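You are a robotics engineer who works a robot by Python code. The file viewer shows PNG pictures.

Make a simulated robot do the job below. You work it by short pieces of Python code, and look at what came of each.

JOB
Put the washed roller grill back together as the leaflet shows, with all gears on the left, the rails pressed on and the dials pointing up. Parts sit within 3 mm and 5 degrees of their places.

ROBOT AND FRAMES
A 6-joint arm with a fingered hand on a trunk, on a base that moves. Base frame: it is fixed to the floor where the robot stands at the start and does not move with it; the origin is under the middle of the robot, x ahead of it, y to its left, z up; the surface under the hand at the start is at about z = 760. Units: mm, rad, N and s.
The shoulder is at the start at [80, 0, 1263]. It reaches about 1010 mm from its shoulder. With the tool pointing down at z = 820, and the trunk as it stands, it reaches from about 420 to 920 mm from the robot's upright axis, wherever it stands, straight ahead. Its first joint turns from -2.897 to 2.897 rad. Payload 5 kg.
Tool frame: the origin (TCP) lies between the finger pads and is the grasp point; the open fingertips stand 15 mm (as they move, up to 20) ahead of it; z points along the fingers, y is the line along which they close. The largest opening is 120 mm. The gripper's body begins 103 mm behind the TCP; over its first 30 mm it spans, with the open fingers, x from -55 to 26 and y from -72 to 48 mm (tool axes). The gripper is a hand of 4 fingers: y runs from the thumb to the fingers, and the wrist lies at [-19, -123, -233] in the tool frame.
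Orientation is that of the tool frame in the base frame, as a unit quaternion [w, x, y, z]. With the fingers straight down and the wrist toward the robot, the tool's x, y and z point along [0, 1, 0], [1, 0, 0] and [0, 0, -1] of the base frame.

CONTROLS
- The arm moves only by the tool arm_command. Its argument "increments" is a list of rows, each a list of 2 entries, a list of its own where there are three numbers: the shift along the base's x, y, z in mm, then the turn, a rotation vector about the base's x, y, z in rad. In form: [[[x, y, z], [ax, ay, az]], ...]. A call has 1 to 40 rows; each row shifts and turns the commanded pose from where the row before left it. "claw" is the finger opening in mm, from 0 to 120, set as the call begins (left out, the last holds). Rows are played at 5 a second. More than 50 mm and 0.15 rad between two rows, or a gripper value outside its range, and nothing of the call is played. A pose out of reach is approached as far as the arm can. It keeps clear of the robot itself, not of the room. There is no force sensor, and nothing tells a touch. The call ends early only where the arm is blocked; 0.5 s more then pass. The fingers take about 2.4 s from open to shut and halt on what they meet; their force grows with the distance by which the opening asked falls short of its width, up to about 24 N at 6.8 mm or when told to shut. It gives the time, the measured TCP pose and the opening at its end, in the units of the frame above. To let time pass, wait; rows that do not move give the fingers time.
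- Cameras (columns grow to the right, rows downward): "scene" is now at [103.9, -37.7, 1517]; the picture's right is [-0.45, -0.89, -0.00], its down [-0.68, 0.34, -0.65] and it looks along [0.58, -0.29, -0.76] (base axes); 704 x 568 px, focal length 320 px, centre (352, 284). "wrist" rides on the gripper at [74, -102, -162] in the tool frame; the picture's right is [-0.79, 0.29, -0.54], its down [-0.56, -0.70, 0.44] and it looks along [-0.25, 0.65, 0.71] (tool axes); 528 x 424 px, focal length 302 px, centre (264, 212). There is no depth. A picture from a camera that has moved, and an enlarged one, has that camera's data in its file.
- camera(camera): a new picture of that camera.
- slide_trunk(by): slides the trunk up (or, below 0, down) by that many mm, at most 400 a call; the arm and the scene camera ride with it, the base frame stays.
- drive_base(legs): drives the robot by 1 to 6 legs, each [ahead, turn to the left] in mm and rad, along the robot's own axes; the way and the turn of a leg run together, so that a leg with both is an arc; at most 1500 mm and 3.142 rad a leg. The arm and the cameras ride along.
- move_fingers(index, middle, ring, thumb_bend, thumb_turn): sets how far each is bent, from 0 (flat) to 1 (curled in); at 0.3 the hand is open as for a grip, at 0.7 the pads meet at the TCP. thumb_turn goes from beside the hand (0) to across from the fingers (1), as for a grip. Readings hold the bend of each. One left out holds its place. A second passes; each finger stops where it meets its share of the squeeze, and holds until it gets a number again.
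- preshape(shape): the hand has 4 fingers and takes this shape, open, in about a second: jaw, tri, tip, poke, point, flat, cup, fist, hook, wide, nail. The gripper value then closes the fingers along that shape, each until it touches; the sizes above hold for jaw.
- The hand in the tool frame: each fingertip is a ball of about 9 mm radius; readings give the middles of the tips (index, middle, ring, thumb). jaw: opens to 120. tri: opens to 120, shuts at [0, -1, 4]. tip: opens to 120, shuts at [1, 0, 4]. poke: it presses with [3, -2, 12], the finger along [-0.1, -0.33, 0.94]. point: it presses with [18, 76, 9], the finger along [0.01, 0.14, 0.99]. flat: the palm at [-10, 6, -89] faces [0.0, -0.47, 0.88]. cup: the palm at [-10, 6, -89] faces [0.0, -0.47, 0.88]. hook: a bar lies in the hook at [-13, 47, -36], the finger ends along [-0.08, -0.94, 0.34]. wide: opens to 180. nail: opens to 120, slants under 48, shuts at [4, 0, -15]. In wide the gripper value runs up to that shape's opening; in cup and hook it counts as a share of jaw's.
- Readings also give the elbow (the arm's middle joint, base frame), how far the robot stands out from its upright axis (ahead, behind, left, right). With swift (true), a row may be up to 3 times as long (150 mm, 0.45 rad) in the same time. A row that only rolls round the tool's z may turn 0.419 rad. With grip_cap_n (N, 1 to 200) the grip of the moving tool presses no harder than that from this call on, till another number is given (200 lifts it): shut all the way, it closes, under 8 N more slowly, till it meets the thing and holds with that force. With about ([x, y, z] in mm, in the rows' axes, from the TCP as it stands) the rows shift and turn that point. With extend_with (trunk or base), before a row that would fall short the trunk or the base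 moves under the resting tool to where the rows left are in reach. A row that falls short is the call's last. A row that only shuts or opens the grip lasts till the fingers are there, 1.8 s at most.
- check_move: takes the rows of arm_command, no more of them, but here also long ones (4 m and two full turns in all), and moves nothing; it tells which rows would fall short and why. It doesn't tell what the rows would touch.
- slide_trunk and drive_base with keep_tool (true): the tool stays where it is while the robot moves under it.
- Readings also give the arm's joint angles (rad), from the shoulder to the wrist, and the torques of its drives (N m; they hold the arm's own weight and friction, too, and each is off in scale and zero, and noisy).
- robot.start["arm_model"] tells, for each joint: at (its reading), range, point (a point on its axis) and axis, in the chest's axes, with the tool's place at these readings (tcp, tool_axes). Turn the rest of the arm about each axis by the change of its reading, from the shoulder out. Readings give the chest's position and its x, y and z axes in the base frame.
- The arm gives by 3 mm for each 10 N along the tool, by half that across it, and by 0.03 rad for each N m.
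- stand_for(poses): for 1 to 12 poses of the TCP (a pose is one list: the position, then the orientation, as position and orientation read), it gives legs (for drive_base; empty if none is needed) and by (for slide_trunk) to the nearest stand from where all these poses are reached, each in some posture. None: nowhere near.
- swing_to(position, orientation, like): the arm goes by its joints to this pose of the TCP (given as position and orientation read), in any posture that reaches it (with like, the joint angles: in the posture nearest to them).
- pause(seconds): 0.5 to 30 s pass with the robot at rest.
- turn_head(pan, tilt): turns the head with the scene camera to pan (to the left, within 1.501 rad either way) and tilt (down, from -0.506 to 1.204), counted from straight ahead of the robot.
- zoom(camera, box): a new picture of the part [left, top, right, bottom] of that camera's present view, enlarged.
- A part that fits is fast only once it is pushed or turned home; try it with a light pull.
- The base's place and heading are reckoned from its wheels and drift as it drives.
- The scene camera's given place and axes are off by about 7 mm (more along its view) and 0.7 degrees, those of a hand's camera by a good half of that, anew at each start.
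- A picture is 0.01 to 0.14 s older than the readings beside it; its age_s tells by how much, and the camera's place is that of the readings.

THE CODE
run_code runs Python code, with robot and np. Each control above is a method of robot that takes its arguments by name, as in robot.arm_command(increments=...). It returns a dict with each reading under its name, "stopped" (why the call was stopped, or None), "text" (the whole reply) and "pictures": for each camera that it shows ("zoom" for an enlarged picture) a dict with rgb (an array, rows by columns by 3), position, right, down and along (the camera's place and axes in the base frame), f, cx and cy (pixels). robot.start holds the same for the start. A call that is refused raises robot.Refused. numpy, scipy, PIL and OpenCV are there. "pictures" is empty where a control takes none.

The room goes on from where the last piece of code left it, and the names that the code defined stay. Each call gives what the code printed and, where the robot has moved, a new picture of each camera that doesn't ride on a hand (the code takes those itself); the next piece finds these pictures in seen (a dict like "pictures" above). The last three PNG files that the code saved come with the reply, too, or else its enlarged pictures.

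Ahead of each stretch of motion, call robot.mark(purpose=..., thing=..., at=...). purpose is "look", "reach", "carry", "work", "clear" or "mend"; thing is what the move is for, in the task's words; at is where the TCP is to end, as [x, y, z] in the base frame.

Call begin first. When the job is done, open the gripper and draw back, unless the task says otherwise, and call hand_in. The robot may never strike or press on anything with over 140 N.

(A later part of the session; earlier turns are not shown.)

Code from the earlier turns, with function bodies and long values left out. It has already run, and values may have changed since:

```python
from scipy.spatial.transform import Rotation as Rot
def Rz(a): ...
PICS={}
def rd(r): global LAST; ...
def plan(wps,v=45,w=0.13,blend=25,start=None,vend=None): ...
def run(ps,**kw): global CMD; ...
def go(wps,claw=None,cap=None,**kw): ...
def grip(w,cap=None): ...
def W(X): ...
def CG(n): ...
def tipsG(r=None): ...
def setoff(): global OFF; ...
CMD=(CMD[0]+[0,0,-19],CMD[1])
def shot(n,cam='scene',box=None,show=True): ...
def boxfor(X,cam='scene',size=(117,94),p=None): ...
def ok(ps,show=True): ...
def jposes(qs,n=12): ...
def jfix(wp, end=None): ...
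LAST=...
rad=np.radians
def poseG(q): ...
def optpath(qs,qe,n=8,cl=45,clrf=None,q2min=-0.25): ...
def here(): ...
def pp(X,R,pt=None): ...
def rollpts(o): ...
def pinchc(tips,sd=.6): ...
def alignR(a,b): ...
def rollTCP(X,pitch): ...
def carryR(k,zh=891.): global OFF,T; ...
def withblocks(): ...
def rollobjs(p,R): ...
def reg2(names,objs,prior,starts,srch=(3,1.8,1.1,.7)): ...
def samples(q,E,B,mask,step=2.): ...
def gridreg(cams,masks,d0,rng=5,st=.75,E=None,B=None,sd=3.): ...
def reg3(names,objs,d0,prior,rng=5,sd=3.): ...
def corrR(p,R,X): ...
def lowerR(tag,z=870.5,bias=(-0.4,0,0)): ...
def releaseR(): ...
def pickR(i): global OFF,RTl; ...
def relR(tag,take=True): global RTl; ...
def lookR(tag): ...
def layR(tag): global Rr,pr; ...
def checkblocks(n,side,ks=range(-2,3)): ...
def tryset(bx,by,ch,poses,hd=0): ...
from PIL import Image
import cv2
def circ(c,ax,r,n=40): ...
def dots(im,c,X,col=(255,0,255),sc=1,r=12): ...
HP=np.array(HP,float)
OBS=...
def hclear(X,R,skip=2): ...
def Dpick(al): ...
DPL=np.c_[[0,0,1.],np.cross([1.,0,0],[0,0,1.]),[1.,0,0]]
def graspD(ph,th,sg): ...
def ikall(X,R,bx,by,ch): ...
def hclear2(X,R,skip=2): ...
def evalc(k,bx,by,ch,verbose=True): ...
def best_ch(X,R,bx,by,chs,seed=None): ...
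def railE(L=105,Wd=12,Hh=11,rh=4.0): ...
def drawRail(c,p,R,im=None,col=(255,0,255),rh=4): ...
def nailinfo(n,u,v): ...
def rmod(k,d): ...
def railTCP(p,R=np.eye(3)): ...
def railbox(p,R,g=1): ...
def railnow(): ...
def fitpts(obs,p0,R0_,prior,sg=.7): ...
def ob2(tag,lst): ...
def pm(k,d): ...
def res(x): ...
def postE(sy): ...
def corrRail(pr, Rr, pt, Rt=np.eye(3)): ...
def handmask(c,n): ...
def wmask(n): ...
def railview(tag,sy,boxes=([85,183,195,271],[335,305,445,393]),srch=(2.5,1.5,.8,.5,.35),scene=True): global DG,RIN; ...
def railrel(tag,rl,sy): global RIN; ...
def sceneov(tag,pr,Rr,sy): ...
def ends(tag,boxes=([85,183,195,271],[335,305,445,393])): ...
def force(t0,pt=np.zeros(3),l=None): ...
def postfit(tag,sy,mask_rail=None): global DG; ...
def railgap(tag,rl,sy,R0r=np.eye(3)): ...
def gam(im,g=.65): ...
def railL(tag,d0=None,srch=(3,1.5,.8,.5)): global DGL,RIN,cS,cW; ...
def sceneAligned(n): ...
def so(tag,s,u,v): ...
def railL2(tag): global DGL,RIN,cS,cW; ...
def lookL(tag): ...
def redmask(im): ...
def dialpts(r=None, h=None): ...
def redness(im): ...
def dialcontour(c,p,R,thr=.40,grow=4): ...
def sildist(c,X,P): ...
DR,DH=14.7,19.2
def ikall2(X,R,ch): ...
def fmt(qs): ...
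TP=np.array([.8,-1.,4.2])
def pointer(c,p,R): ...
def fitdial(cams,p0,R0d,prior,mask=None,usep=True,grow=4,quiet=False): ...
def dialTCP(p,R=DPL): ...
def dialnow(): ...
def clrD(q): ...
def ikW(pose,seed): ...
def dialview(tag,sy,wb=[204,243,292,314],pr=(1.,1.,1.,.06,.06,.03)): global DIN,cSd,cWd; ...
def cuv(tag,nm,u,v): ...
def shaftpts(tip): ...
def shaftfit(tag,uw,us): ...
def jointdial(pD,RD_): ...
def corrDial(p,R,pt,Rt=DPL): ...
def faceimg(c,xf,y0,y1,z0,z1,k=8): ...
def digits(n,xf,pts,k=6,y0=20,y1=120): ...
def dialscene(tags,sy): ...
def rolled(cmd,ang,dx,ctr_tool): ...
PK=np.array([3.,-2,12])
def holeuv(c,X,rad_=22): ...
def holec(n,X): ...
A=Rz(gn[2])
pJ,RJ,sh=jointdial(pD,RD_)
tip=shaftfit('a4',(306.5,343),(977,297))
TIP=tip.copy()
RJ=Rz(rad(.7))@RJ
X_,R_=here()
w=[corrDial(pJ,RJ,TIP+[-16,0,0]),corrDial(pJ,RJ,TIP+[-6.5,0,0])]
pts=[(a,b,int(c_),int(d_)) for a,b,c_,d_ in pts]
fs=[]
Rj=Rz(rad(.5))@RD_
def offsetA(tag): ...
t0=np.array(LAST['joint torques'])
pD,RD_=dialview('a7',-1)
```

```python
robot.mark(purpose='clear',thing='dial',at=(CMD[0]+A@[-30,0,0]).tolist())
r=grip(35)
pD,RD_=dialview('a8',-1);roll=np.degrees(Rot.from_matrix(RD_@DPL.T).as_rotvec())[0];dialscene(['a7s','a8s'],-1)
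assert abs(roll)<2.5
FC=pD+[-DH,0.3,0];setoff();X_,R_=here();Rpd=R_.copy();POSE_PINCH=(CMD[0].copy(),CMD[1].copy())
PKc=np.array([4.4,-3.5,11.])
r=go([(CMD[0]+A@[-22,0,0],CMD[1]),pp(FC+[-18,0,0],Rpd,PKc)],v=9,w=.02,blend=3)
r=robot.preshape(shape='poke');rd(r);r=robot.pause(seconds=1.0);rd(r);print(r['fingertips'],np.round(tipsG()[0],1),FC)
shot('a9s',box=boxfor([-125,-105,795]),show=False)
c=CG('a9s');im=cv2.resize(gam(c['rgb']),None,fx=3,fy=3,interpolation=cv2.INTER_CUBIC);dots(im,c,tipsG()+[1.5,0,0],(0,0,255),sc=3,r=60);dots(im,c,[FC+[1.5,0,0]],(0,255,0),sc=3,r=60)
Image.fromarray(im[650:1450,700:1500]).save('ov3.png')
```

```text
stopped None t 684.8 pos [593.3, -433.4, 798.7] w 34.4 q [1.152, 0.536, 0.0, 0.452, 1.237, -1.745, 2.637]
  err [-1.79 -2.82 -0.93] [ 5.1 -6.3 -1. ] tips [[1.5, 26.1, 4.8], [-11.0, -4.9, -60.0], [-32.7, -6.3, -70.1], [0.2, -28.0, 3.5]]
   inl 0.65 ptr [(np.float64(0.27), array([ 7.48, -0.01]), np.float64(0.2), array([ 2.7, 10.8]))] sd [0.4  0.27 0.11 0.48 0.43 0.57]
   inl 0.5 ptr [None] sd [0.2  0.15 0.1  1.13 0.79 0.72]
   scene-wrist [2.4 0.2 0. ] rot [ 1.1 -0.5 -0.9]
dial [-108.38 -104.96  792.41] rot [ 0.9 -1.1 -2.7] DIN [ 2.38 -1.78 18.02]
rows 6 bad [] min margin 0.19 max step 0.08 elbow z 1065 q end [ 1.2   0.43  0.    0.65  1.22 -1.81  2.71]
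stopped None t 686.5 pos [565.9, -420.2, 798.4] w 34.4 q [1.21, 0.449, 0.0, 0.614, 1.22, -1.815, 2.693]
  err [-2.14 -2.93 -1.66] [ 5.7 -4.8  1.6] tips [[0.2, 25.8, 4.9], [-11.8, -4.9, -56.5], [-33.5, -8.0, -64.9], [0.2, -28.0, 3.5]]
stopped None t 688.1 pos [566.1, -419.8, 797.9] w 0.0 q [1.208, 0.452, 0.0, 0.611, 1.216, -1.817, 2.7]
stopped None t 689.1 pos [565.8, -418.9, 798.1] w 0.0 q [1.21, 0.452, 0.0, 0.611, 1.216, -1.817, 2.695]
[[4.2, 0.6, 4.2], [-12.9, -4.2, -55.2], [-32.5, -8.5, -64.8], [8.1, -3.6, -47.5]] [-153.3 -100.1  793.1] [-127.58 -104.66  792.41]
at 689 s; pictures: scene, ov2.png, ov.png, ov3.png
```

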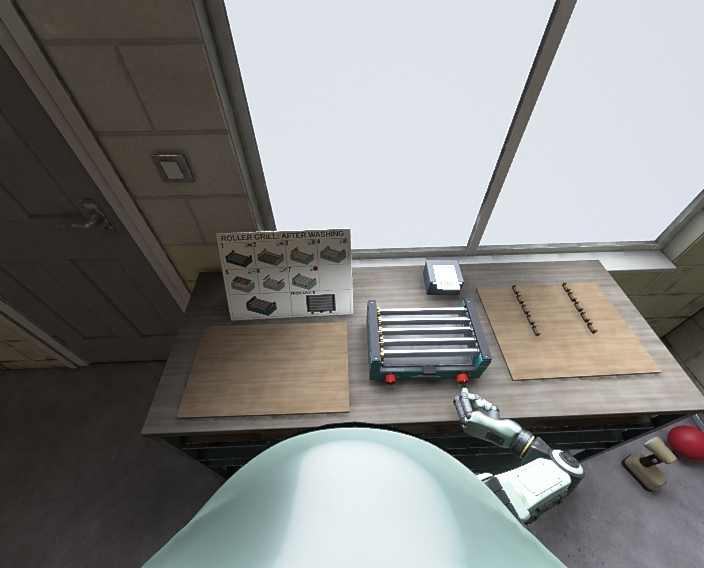

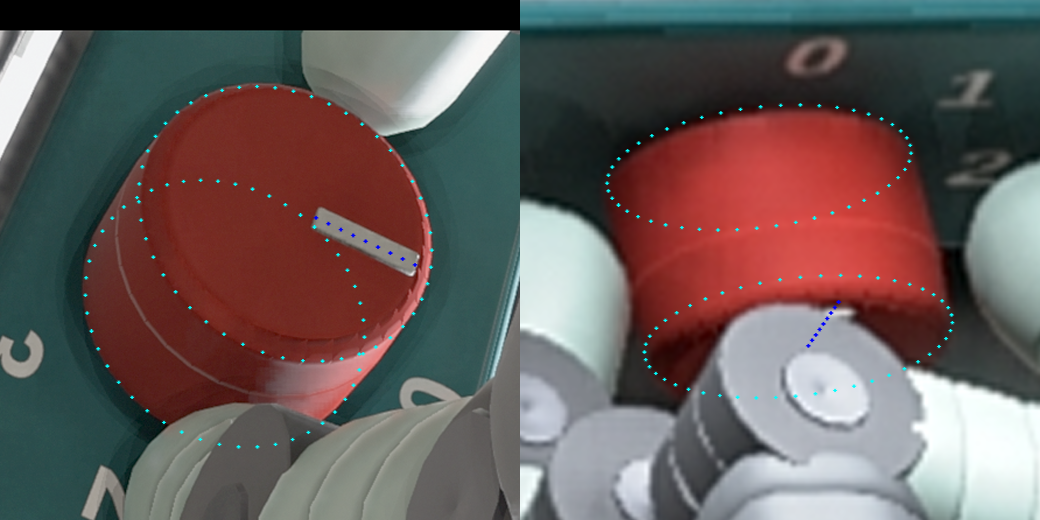

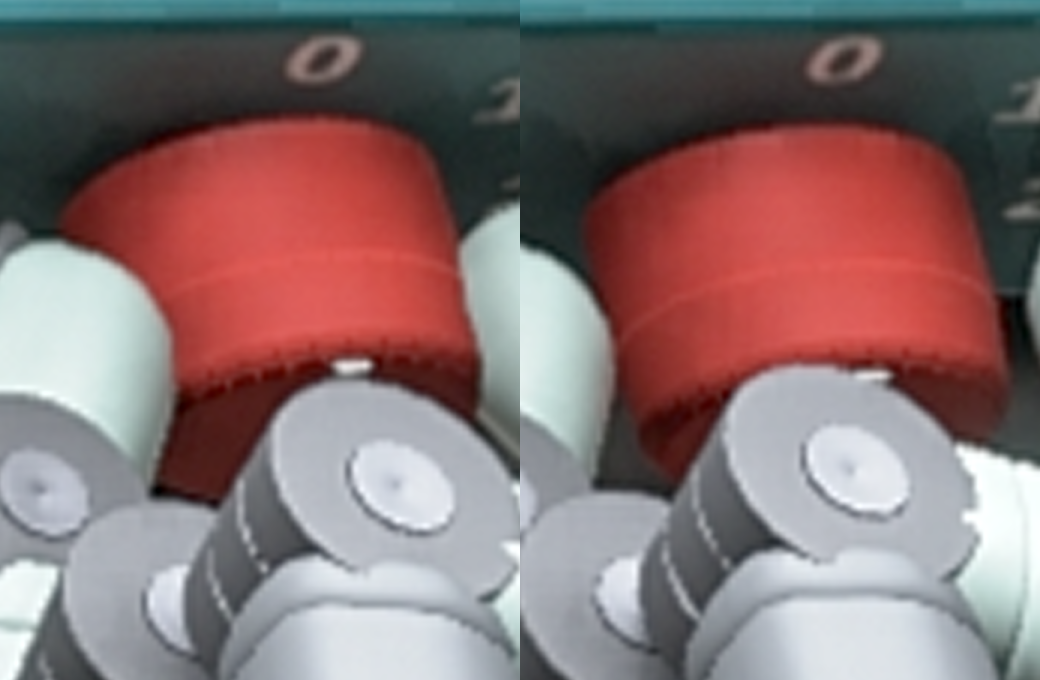

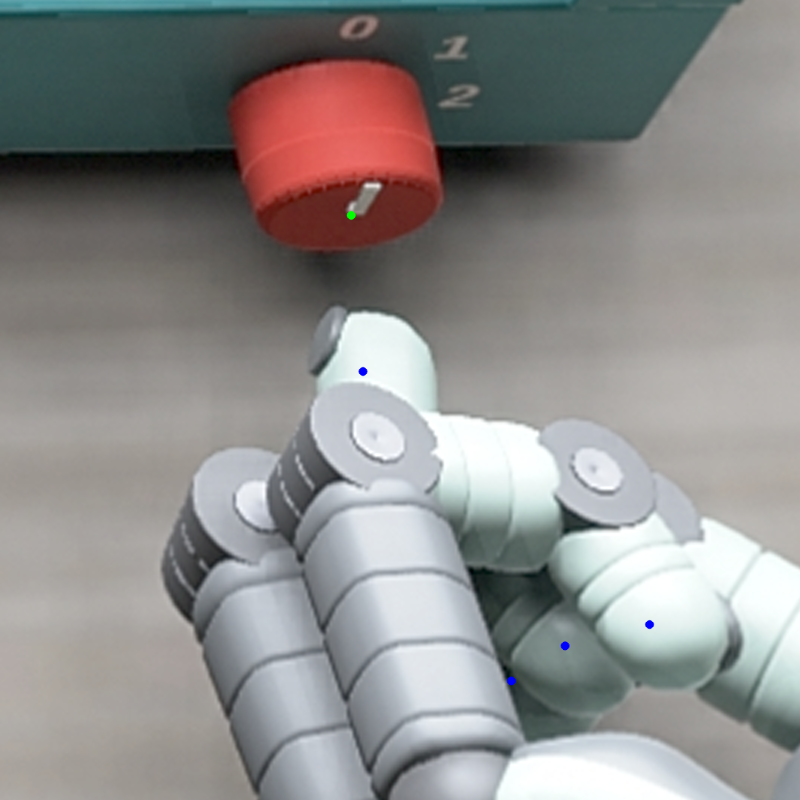

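```python
robot.mark(purpose='work',thing='dial',at=W([-134,-104.8,796]).tolist())
t0=np.array(LAST['joint torques'])
r=go([(CMD[0]+A@[9,-4,-.5],CMD[1]),(CMD[0]+A@[26,-4,-.5],CMD[1])],v=4,w=.02,blend=2)
print(np.round(tipsG()[0],1),force(t0,PK))
shot('a10s',box=boxfor([-125,-105,795]),show=False);dialscene(['a9s','a10s'],-1)
```

```text
rows 9 bad [] min margin 0.19 max step 0.05 elbow z 1064 q end [ 1.16  0.5   0.    0.54  1.24 -1.76  2.68]
stopped None t 691.1 pos [581.6, -427.7, 797.2] w 0.0 q [1.173, 0.529, 0.0, 0.461, 1.222, -1.768, 2.637]
  err [-9.19  2.77 -2.36] [11.7 -7.3  6.7] tips [[4.7, -0.3, 4.0], [-12.9, -4.2, -55.2], [-32.5, -8.5, -64.8], [8.1, -3.6, -47.5]]
[-135.6 -103.4  791.7] [-18.6   2.7   4.5]
at 691 s; pictures: scene, ov.png
```

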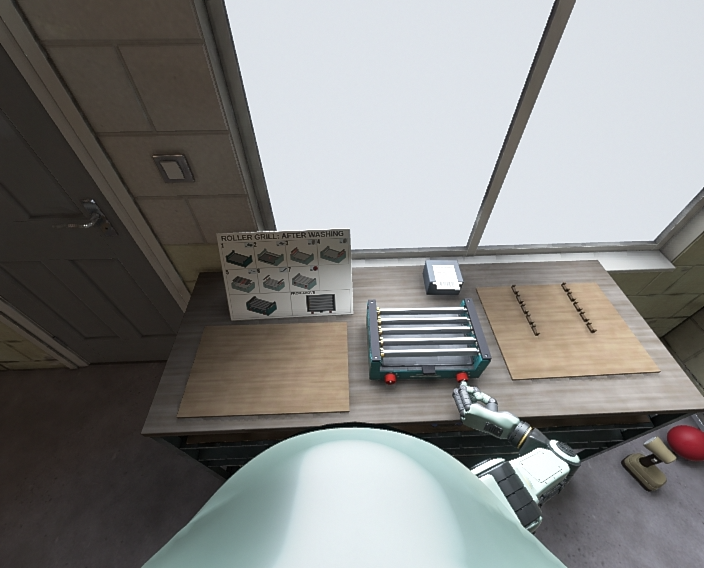

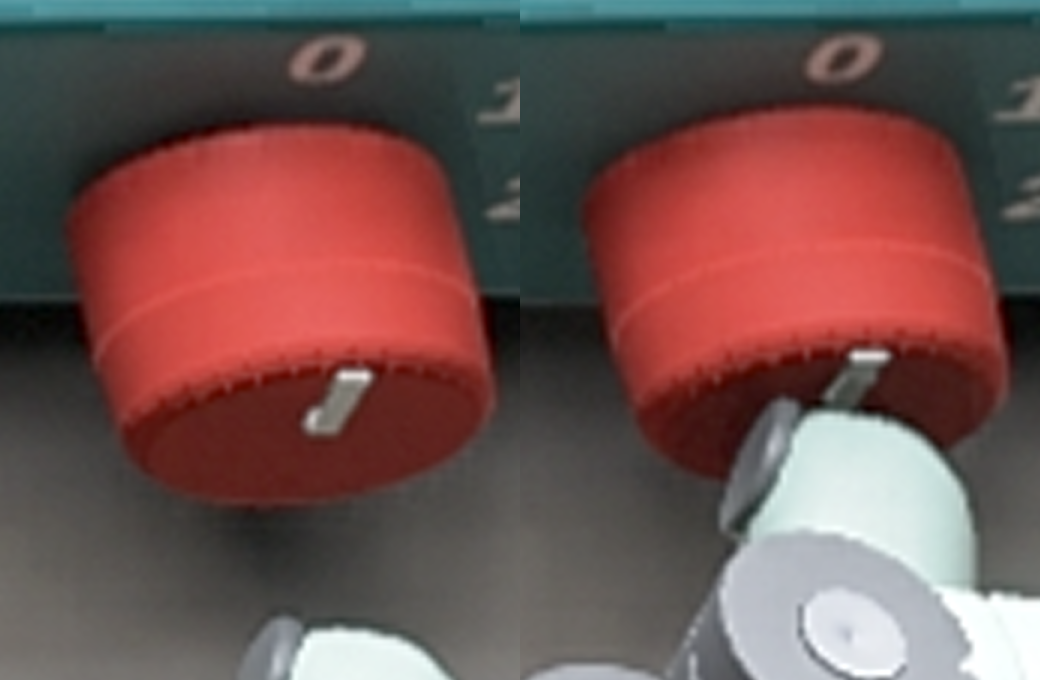

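```python
robot.mark(purpose='reach',thing='dial',at=POSE_PINCH[0].tolist())
r=go([(POSE_PINCH[0]+A@[-31,0,-3],POSE_PINCH[1])],v=9,w=.02)
r=robot.preshape(shape='tip');rd(r);r=grip(35,3)
pDn=np.array([-106.9,-104.8,792.5]);setoff()
tg=pp(pDn+[-15,0,0],Rpd,TP);pre=pp(pDn+[-34,0,0],Rpd,TP)
r=go([pre,tg],v=6,w=.02,blend=3);X_,R_=here();print(X_+R_@TP,np.round(tipsG(),1)[[0,3]])
DIN=(R_.T@(pDn-X_),R_.T@DPL)
pD0,RD0=dialview('a11',-1,pr=(1.,1.,1.,.1,.03,.03));dialscene(['a10s','a11s'],-1)
```

```text
rows 6 bad [] min margin 0.20 max step 0.07 elbow z 1069 q end [ 1.2   0.46  0.    0.6   1.21 -1.81  2.68]
stopped None t 692.8 pos [564.0, -420.1, 795.0] w 0.0 q [1.211, 0.475, 0.0, 0.557, 1.208, -1.806, 2.663]
  err [-2.22 -0.82 -1.63] [ 8.7 -4.   1.5] tips [[3.8, 0.9, 3.7], [-12.9, -4.2, -55.2], [-32.5, -8.5, -64.8], [7.2, -4.0, -47.8]]
stopped None t 693.7 pos [563.9, -420.3, 794.9] w 112.2 q [1.211, 0.476, 0.0, 0.553, 1.208, -1.806, 2.662]
stopped None t 696.5 pos [563.9, -420.2, 794.8] w 36.0 q [1.211, 0.476, 0.0, 0.553, 1.208, -1.806, 2.662]
  err [-2.32 -0.92 -1.83] [ 8.7 -4.   1.5] tips [[1.3, 25.8, 4.4], [-11.1, -4.4, -55.6], [-32.5, -8.5, -64.8], [-0.6, -28.2, 3.6]]
rows 8 bad [] min margin 0.20 max step 0.04 elbow z 1070 q end [ 1.15  0.53  0.    0.46  1.24 -1.74  2.63]
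stopped None t 698.4 pos [594.1, -434.4, 794.4] w 36.0 q [1.152, 0.588, 0.0, 0.333, 1.225, -1.723, 2.576]
  err [-1.31 -2.36 -1.64] [12.2 -1.7  4. ] tips [[1.3, 25.8, 4.4], [-11.1, -4.4, -55.6], [-32.5, -8.5, -64.8], [-0.6, -28.2, 3.6]]
[-120.44 -105.75  792.68] [[-122.3  -79.   792.3]
 [-118.7 -132.9  794. ]]
   inl 0.73 ptr [(np.float64(0.26), array([ 7.47, -0.01]), np.float64(0.33), array([ 2.7, 10.7]))] sd [0.41 0.3  0.12 0.48 0.47 0.55]
   inl 0.5 ptr [None] sd [0.22 0.15 0.1  1.13 0.88 0.71]
   scene-wrist [2.2 0.1 0. ] rot [ 1.3 -1.2  0.6]
dial [-106.72 -104.89  792.85] rot [ 1.1 -1.3 -2.9] DIN [-2.43 -1.14 17.56]
at 698 s; pictures: scene, ov2.png, ov.png
```

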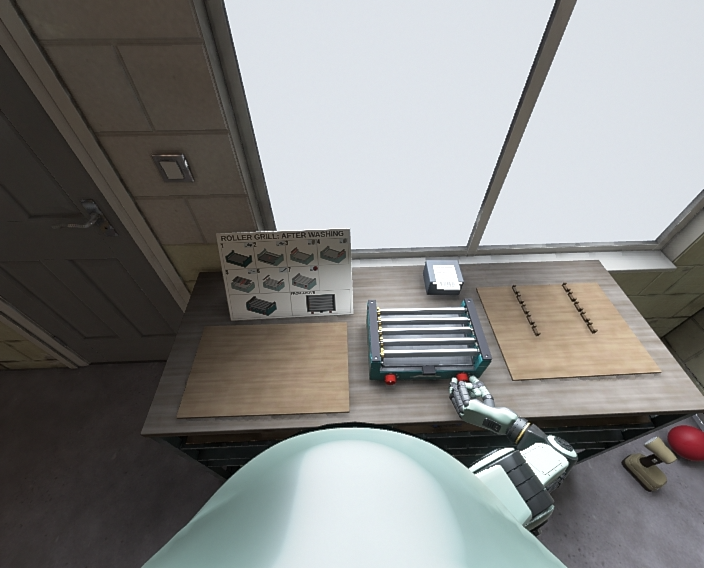

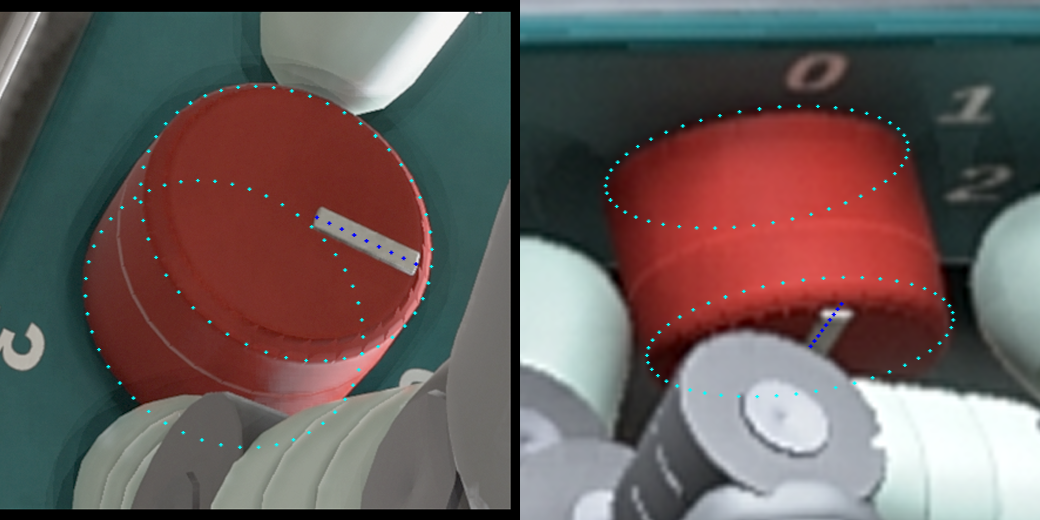

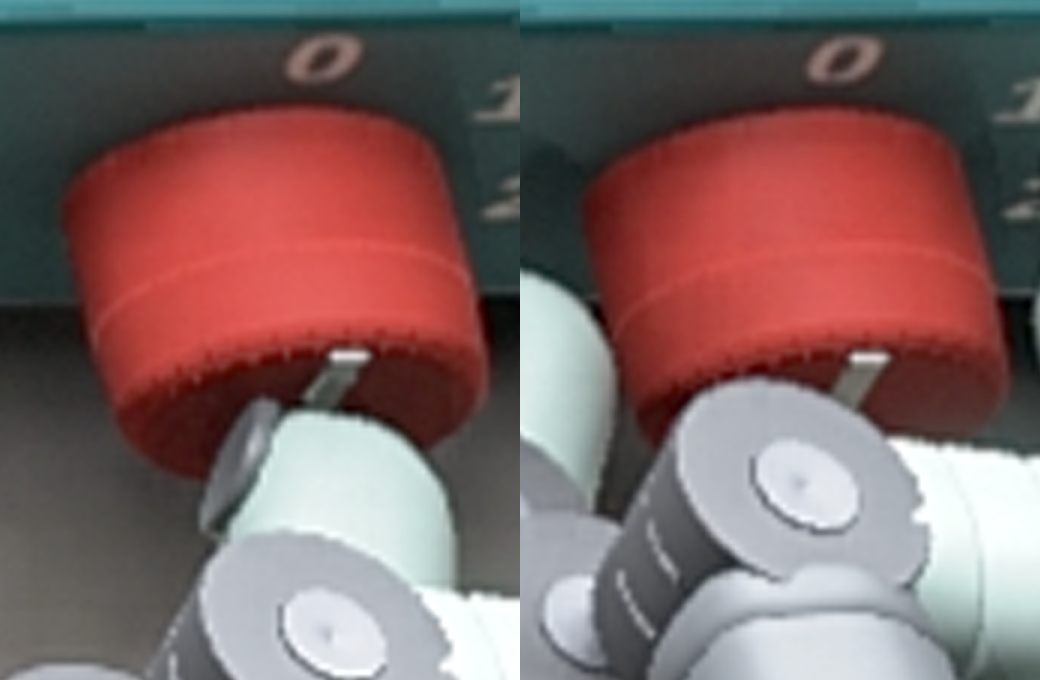

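```python
robot.mark(purpose='work',thing='dial',at=(CMD[0]+A@[-5,0,0]).tolist())
r=grip(0,3);t0=np.array(LAST['joint torques'])
pD1,RD1=dialview('a12',-1)
r=go([(CMD[0]+A@[-5,0,0],CMD[1])],v=2,w=.02);print(force(t0,TP))
pD,RD_=dialview('a13',-1,pr=(3,1,1,.06,.06,.03));dialscene(['a11s','a12s','a13s'],-1)
```

```text
stopped None t 699.7 pos [594.1, -433.9, 794.5] w 25.8 q [1.152, 0.588, 0.0, 0.333, 1.225, -1.724, 2.576]
  err [-1.31 -1.86 -1.54] [12.2 -1.7  4. ] tips [[1.1, 21.9, 5.0], [-10.9, -4.0, -61.4], [-32.8, -7.7, -69.7], [0.1, -23.1, 2.7]]
   inl 0.67 ptr [(np.float64(0.25), array([ 7.5 , -0.01]), np.float64(0.09), array([ 2.7, 10.7]))] sd [0.48 0.37 0.12 0.48 0.57 0.54]
   inl 0.39 ptr [None] sd [0.17 0.15 0.1  1.13 0.72 0.75]
   scene-wrist [ 2.  -0.2  0. ] rot [ 0.9 -0.5  0.3]
dial [-106.74 -104.69  792.92] rot [ 0.9 -0.7 -3.1] DIN [-2.43 -1.41 17.71]
rows 5 bad [] min margin 0.26 max step 0.13 elbow z 1083 q end [ 1.16  0.52  0.    0.49  1.23 -1.75  2.64]
stopped None t 701.0 pos [591.1, -433.1, 793.8] w 25.3 q [1.157, 0.574, 0.0, 0.361, 1.223, -1.733, 2.588]
  err [ 0.34 -2.88 -2.24] [12.2 -1.7  4. ] tips [[1.1, 21.9, 5.0], [-11.1, -3.4, -63.1], [-33.3, -7.5, -70.6], [0.1, -23.1, 2.7]]
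[ 3.2  0.2 -0.2]
   inl 0.67 ptr [(np.float64(0.29), array([ 7.49, -0.  ]), np.float64(0.2), array([ 2.8, 10.7]))] sd [0.59 0.45 0.12 0.48 0.6  0.56]
   inl 0.43 ptr [None] sd [0.14 0.13 0.1  1.13 0.6  0.69]
   scene-wrist [ 2.8 -0.4  0. ] rot [ 1.3  0.1 -0.9]
dial [-107.48 -104.91  792.07] rot [ 1.2 -1.2 -3.3] DIN [-2.81 -1.46 20.03]
at 701 s; pictures: scene, ov2.png, ov.png
```

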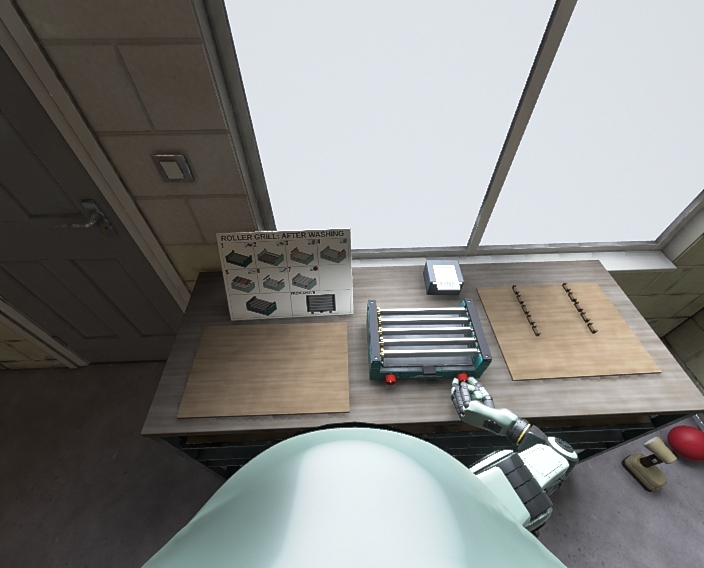

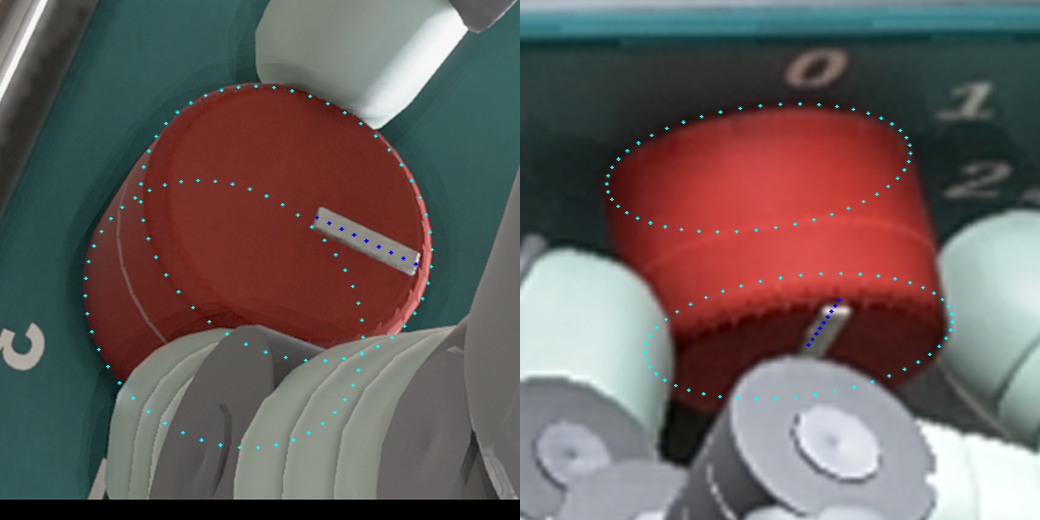

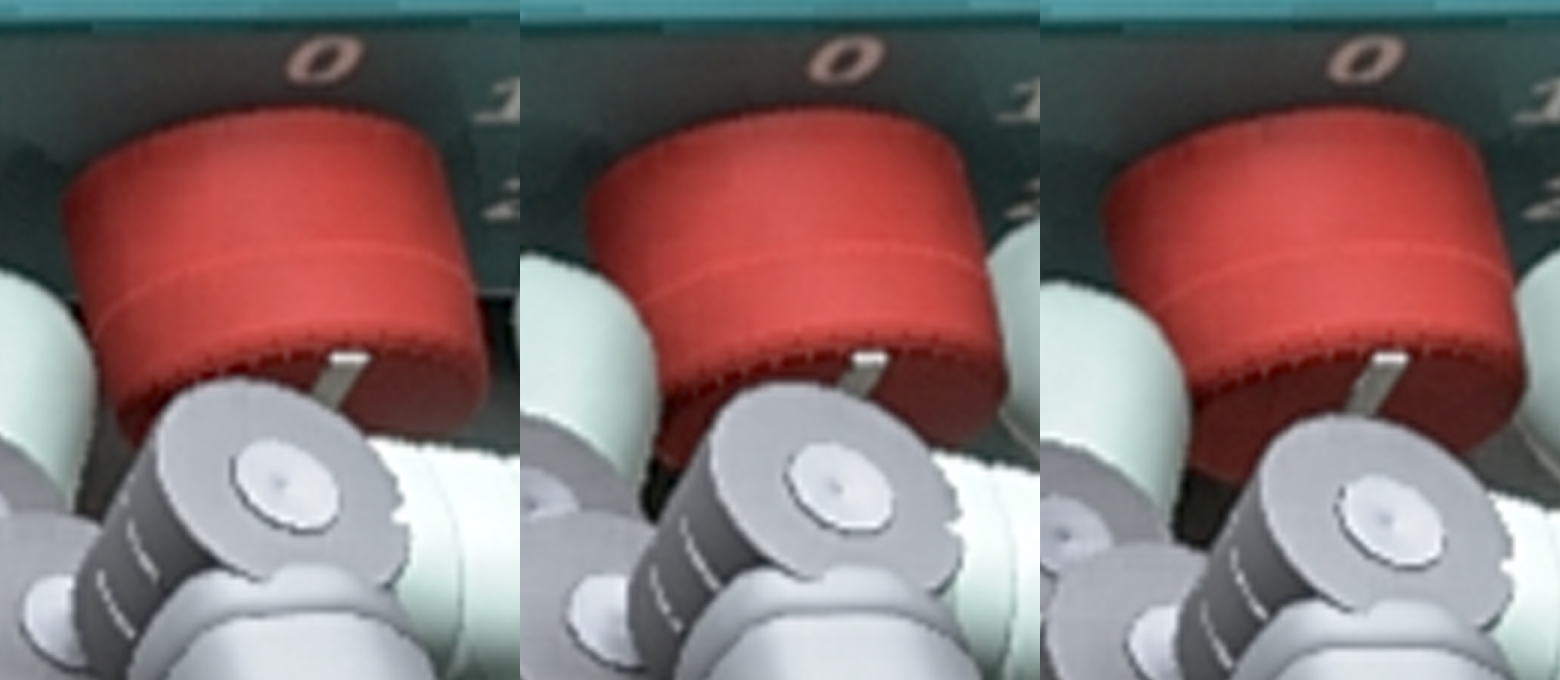

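```python
cp=np.array(LAST['chest position']);cR=np.array(LAST['chest axes']).T
back=(CMD[0]+A@[-45,0,8],CMD[1])
qb,e=ikW(back,np.array(LAST['joint angles']));qe=np.array([1.12,.05,0,1.55,1.1,-1.85,2.55]);print(qb,np.round(poseG(qe)[0]))
OBS2=OBS+[((-126,88,778),(-104,122,808)),((-126,-122,778),(-104,-88,808))];HP2=np.r_[HP,[[0,70,4,14],[0,-70,2,14]]]
best=None
for q2 in(-.1,0.,.1):
  for q4 in(1.5,1.7,1.9):
    for q5 in(.8,1.,1.2):
      for q6 in(-1.4,-1.6,-1.8):
        q=np.array([1.15,q2,0,q4,q5,q6,2.65]);X,R=poseG(q);cl=clrD(q).min()
        sc=min(cl,75)-.12*np.linalg.norm(X-[-170,-105,805])
        if X[2]>850 and (best is None or sc>best[0]): best=(sc,q,X,cl)
print(best);qe=best[1]
Q=optpath(qb,qe,n=4,cl=24,clrf=clrD,q2min=-.2)
for q in Q: print(np.round(q,2),np.round(poseG(q)[0]),round(clrD(q).min()))
```

```text
[ 1.24  0.41  0.    0.71  1.21 -1.86  2.72] [-161.  -21.  871.]
(np.float64(60.629605030246296), array([ 1.15,  0.  ,  0.  ,  1.9 ,  0.8 , -1.8 ,  2.65]), array([-194.58,  -89.13,  907.81]), np.float64(73.45669875637111))
[ 1.24  0.41  0.    0.71  1.21 -1.86  2.72] [-174. -102.  804.] 26
[ 1.23  0.33  0.    0.96  1.14 -1.86  2.71] [-173. -104.  816.] 25
[ 1.21  0.25  0.    1.21  1.07 -1.86  2.69] [-175. -103.  833.] 29
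[ 1.19  0.17  0.    1.45  0.98 -1.85  2.68] [-178. -101.  854.] 37
[ 1.17  0.08  0.    1.68  0.89 -1.83  2.66] [-185.  -96.  878.] 52
[ 1.15  0.    0.    1.9   0.8  -1.8   2.65] [-195.  -89.  908.] 73
at 701 s; pictures: none, as the robot has not moved
```

```python
wp=jfix(jposes(Q,n=2))
robot.mark(purpose='clear',thing='dial',at=wp[-1][0].tolist())
r=grip(40,16)
r=go([back],claw=60,v=12,w=.02)
shot('fw','wrist',show=False);shot('fwL','wrist',box=[235,112,323,183],show=False);shot('fwR','wrist',box=[190,255,278,326],show=False)
wp=jfix(jposes(Q,n=2));ps=plan(wp,v=30,w=.1,blend=5);assert ok(ps)
r=run(ps,claw=120.)
shot('fL',box=boxfor([-25,110,850]),show=False);shot('fR',box=boxfor([-25,-110,850]),show=False);shot('fw2','wrist',show=False)
Image.fromarray(np.hstack([PICS['fL']['rgb'],PICS['fR']['rgb']])).save('ov.png')
Image.fromarray(np.hstack([gam(PICS[n]['rgb']) for n in('fwL','fwR','fw2')])).save('ov2.png')
```

```text
stopped None t 702.5 pos [589.9, -432.1, 792.9] w 41.4 q [1.159, 0.565, 0.0, 0.379, 1.223, -1.737, 2.595]
  err [-0.86 -1.88 -3.14] [12.2 -1.7  4. ] tips [[-0.6, 29.4, 5.7], [-10.9, -5.3, -56.0], [-32.3, -7.9, -65.8], [-0.7, -30.5, 2.8]]
rows 6 bad [] min margin 0.15 max step 0.14 elbow z 1060 q end [ 1.24  0.41  0.    0.71  1.21 -1.86  2.72]
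stopped None t 704.0 pos [548.7, -415.6, 802.5] w 59.4 q [1.244, 0.424, 0.0, 0.674, 1.204, -1.859, 2.717]
  err [-0.15 -1.79 -1.54] [12.2 -1.7  4. ] tips [[-0.7, 37.3, 5.6], [-11.6, -4.4, -55.2], [-32.5, -7.6, -64.9], [-0.3, -39.8, 3.4]]
rows 14 bad [] min margin 0.15 max step 0.12 elbow z 1011 q end [ 1.15 -0.01  0.    1.91  0.8  -1.79  2.65]
every row is in reach
stopped None t 707.2 pos [534.2, -394.1, 907.4] w 117.9 q [1.15, -0.003, 0.0, 1.904, 0.798, -1.796, 2.651]
  err [-0.67 -1.27 -1.25] [7.6 3.4 0.4] tips [[0.3, 66.9, 4.3], [-11.6, -4.4, -55.2], [-32.5, -7.6, -64.9], [0.0, -69.1, 2.5]]
at 707 s; pictures: scene, ov.png, ov2.png
```

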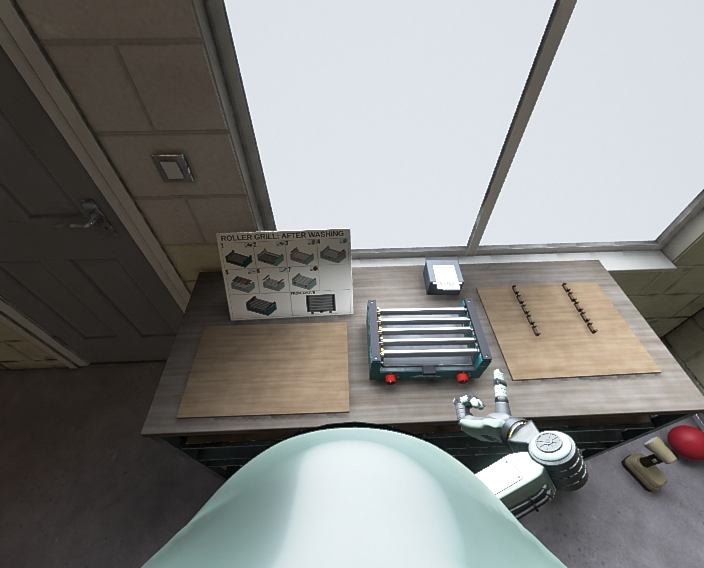

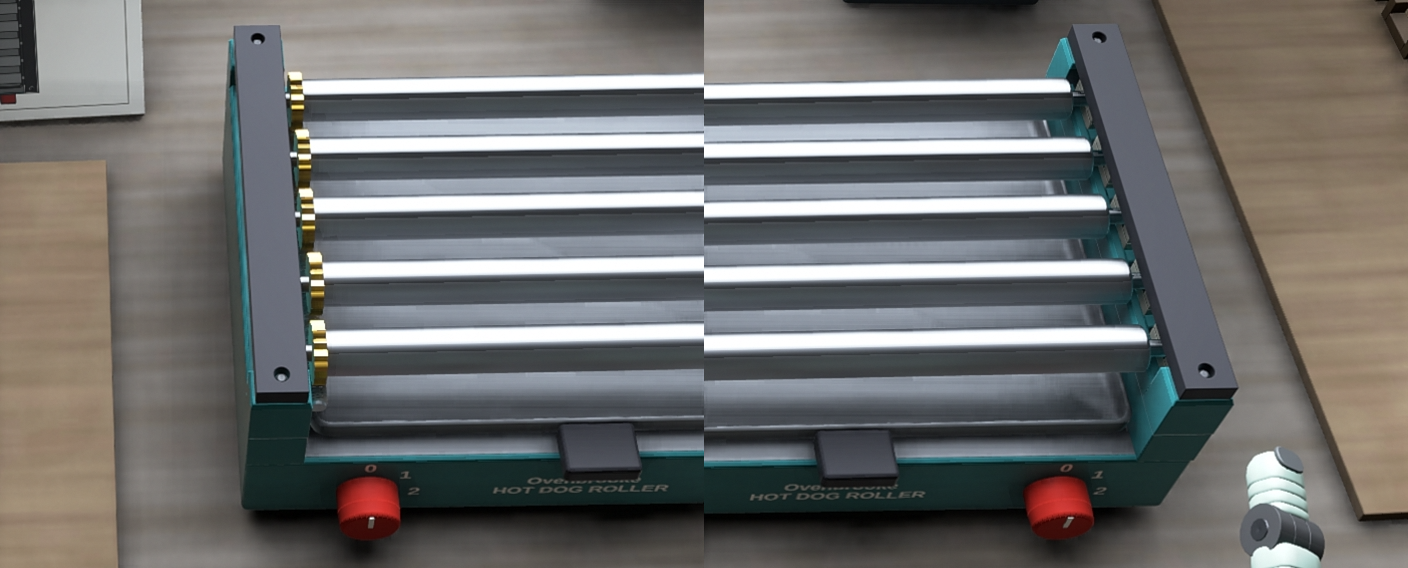

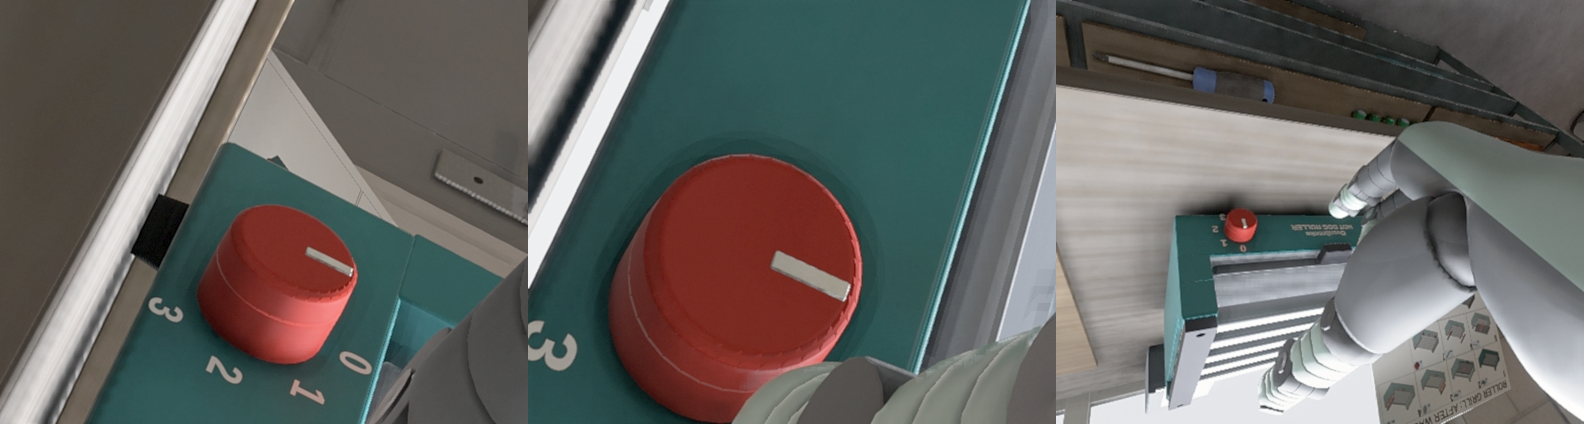

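```python
from PIL import Image
r = robot.camera(camera="scene")
p = r["pictures"]["scene"]
Image.fromarray(p["rgb"]).save("/tmp/last_scene.png")
r2 = robot.camera(camera="wrist")
Image.fromarray(r2["pictures"]["wrist"]["rgb"]).save("/tmp/last_wrist.png")
print(r["text"][:1200])
```

```text
taken
at 707 s; pictures: last_scene.png, last_wrist.png
```

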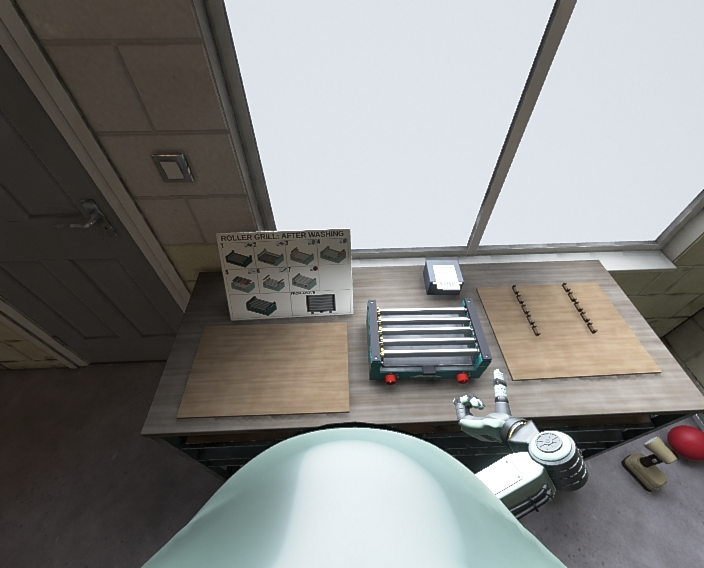

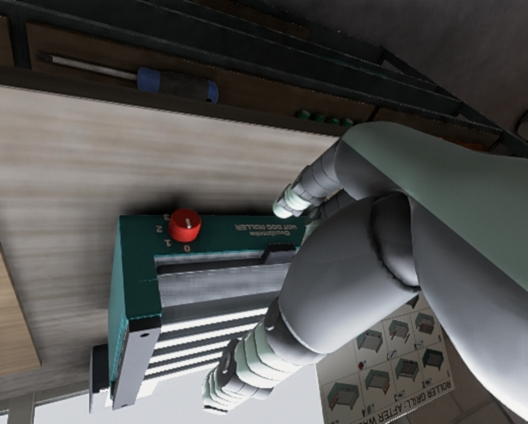

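```python
z = robot.zoom(camera="scene", box=[350, 280, 510, 400])
Image.fromarray(z["pictures"]["zoom"]["rgb"]).save("/tmp/last_zoom_grill.png")
z = robot.zoom(camera="scene", box=[210, 220, 362, 328])
Image.fromarray(z["pictures"]["zoom"]["rgb"]).save("/tmp/last_zoom_leaflet.png")
```

```text
at 707 s; pictures: last_zoom_grill.png, last_zoom_leaflet.png
```

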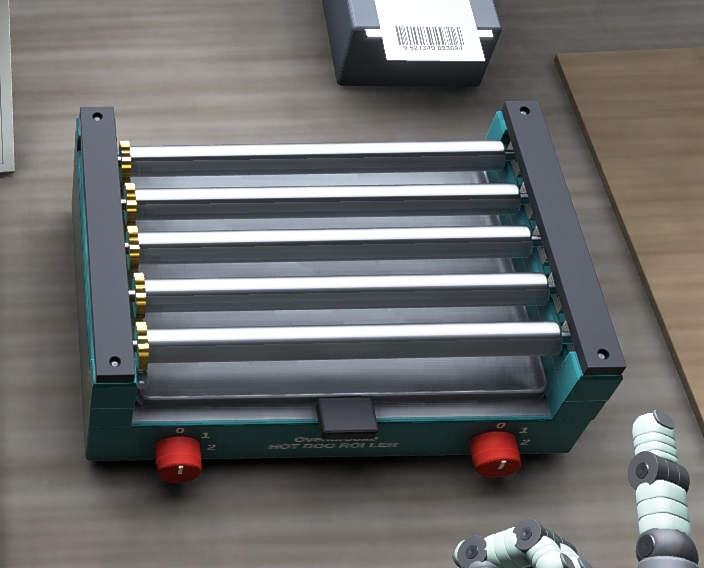

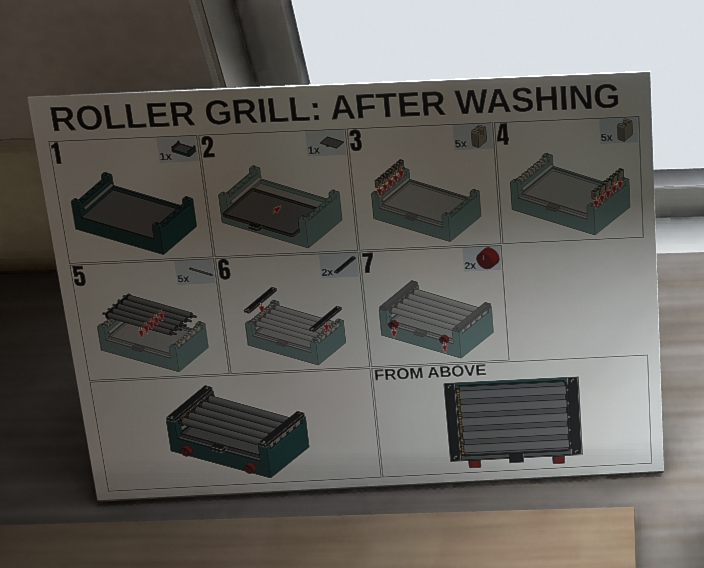

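Request:
hand_in()

```text
Handed in.
```

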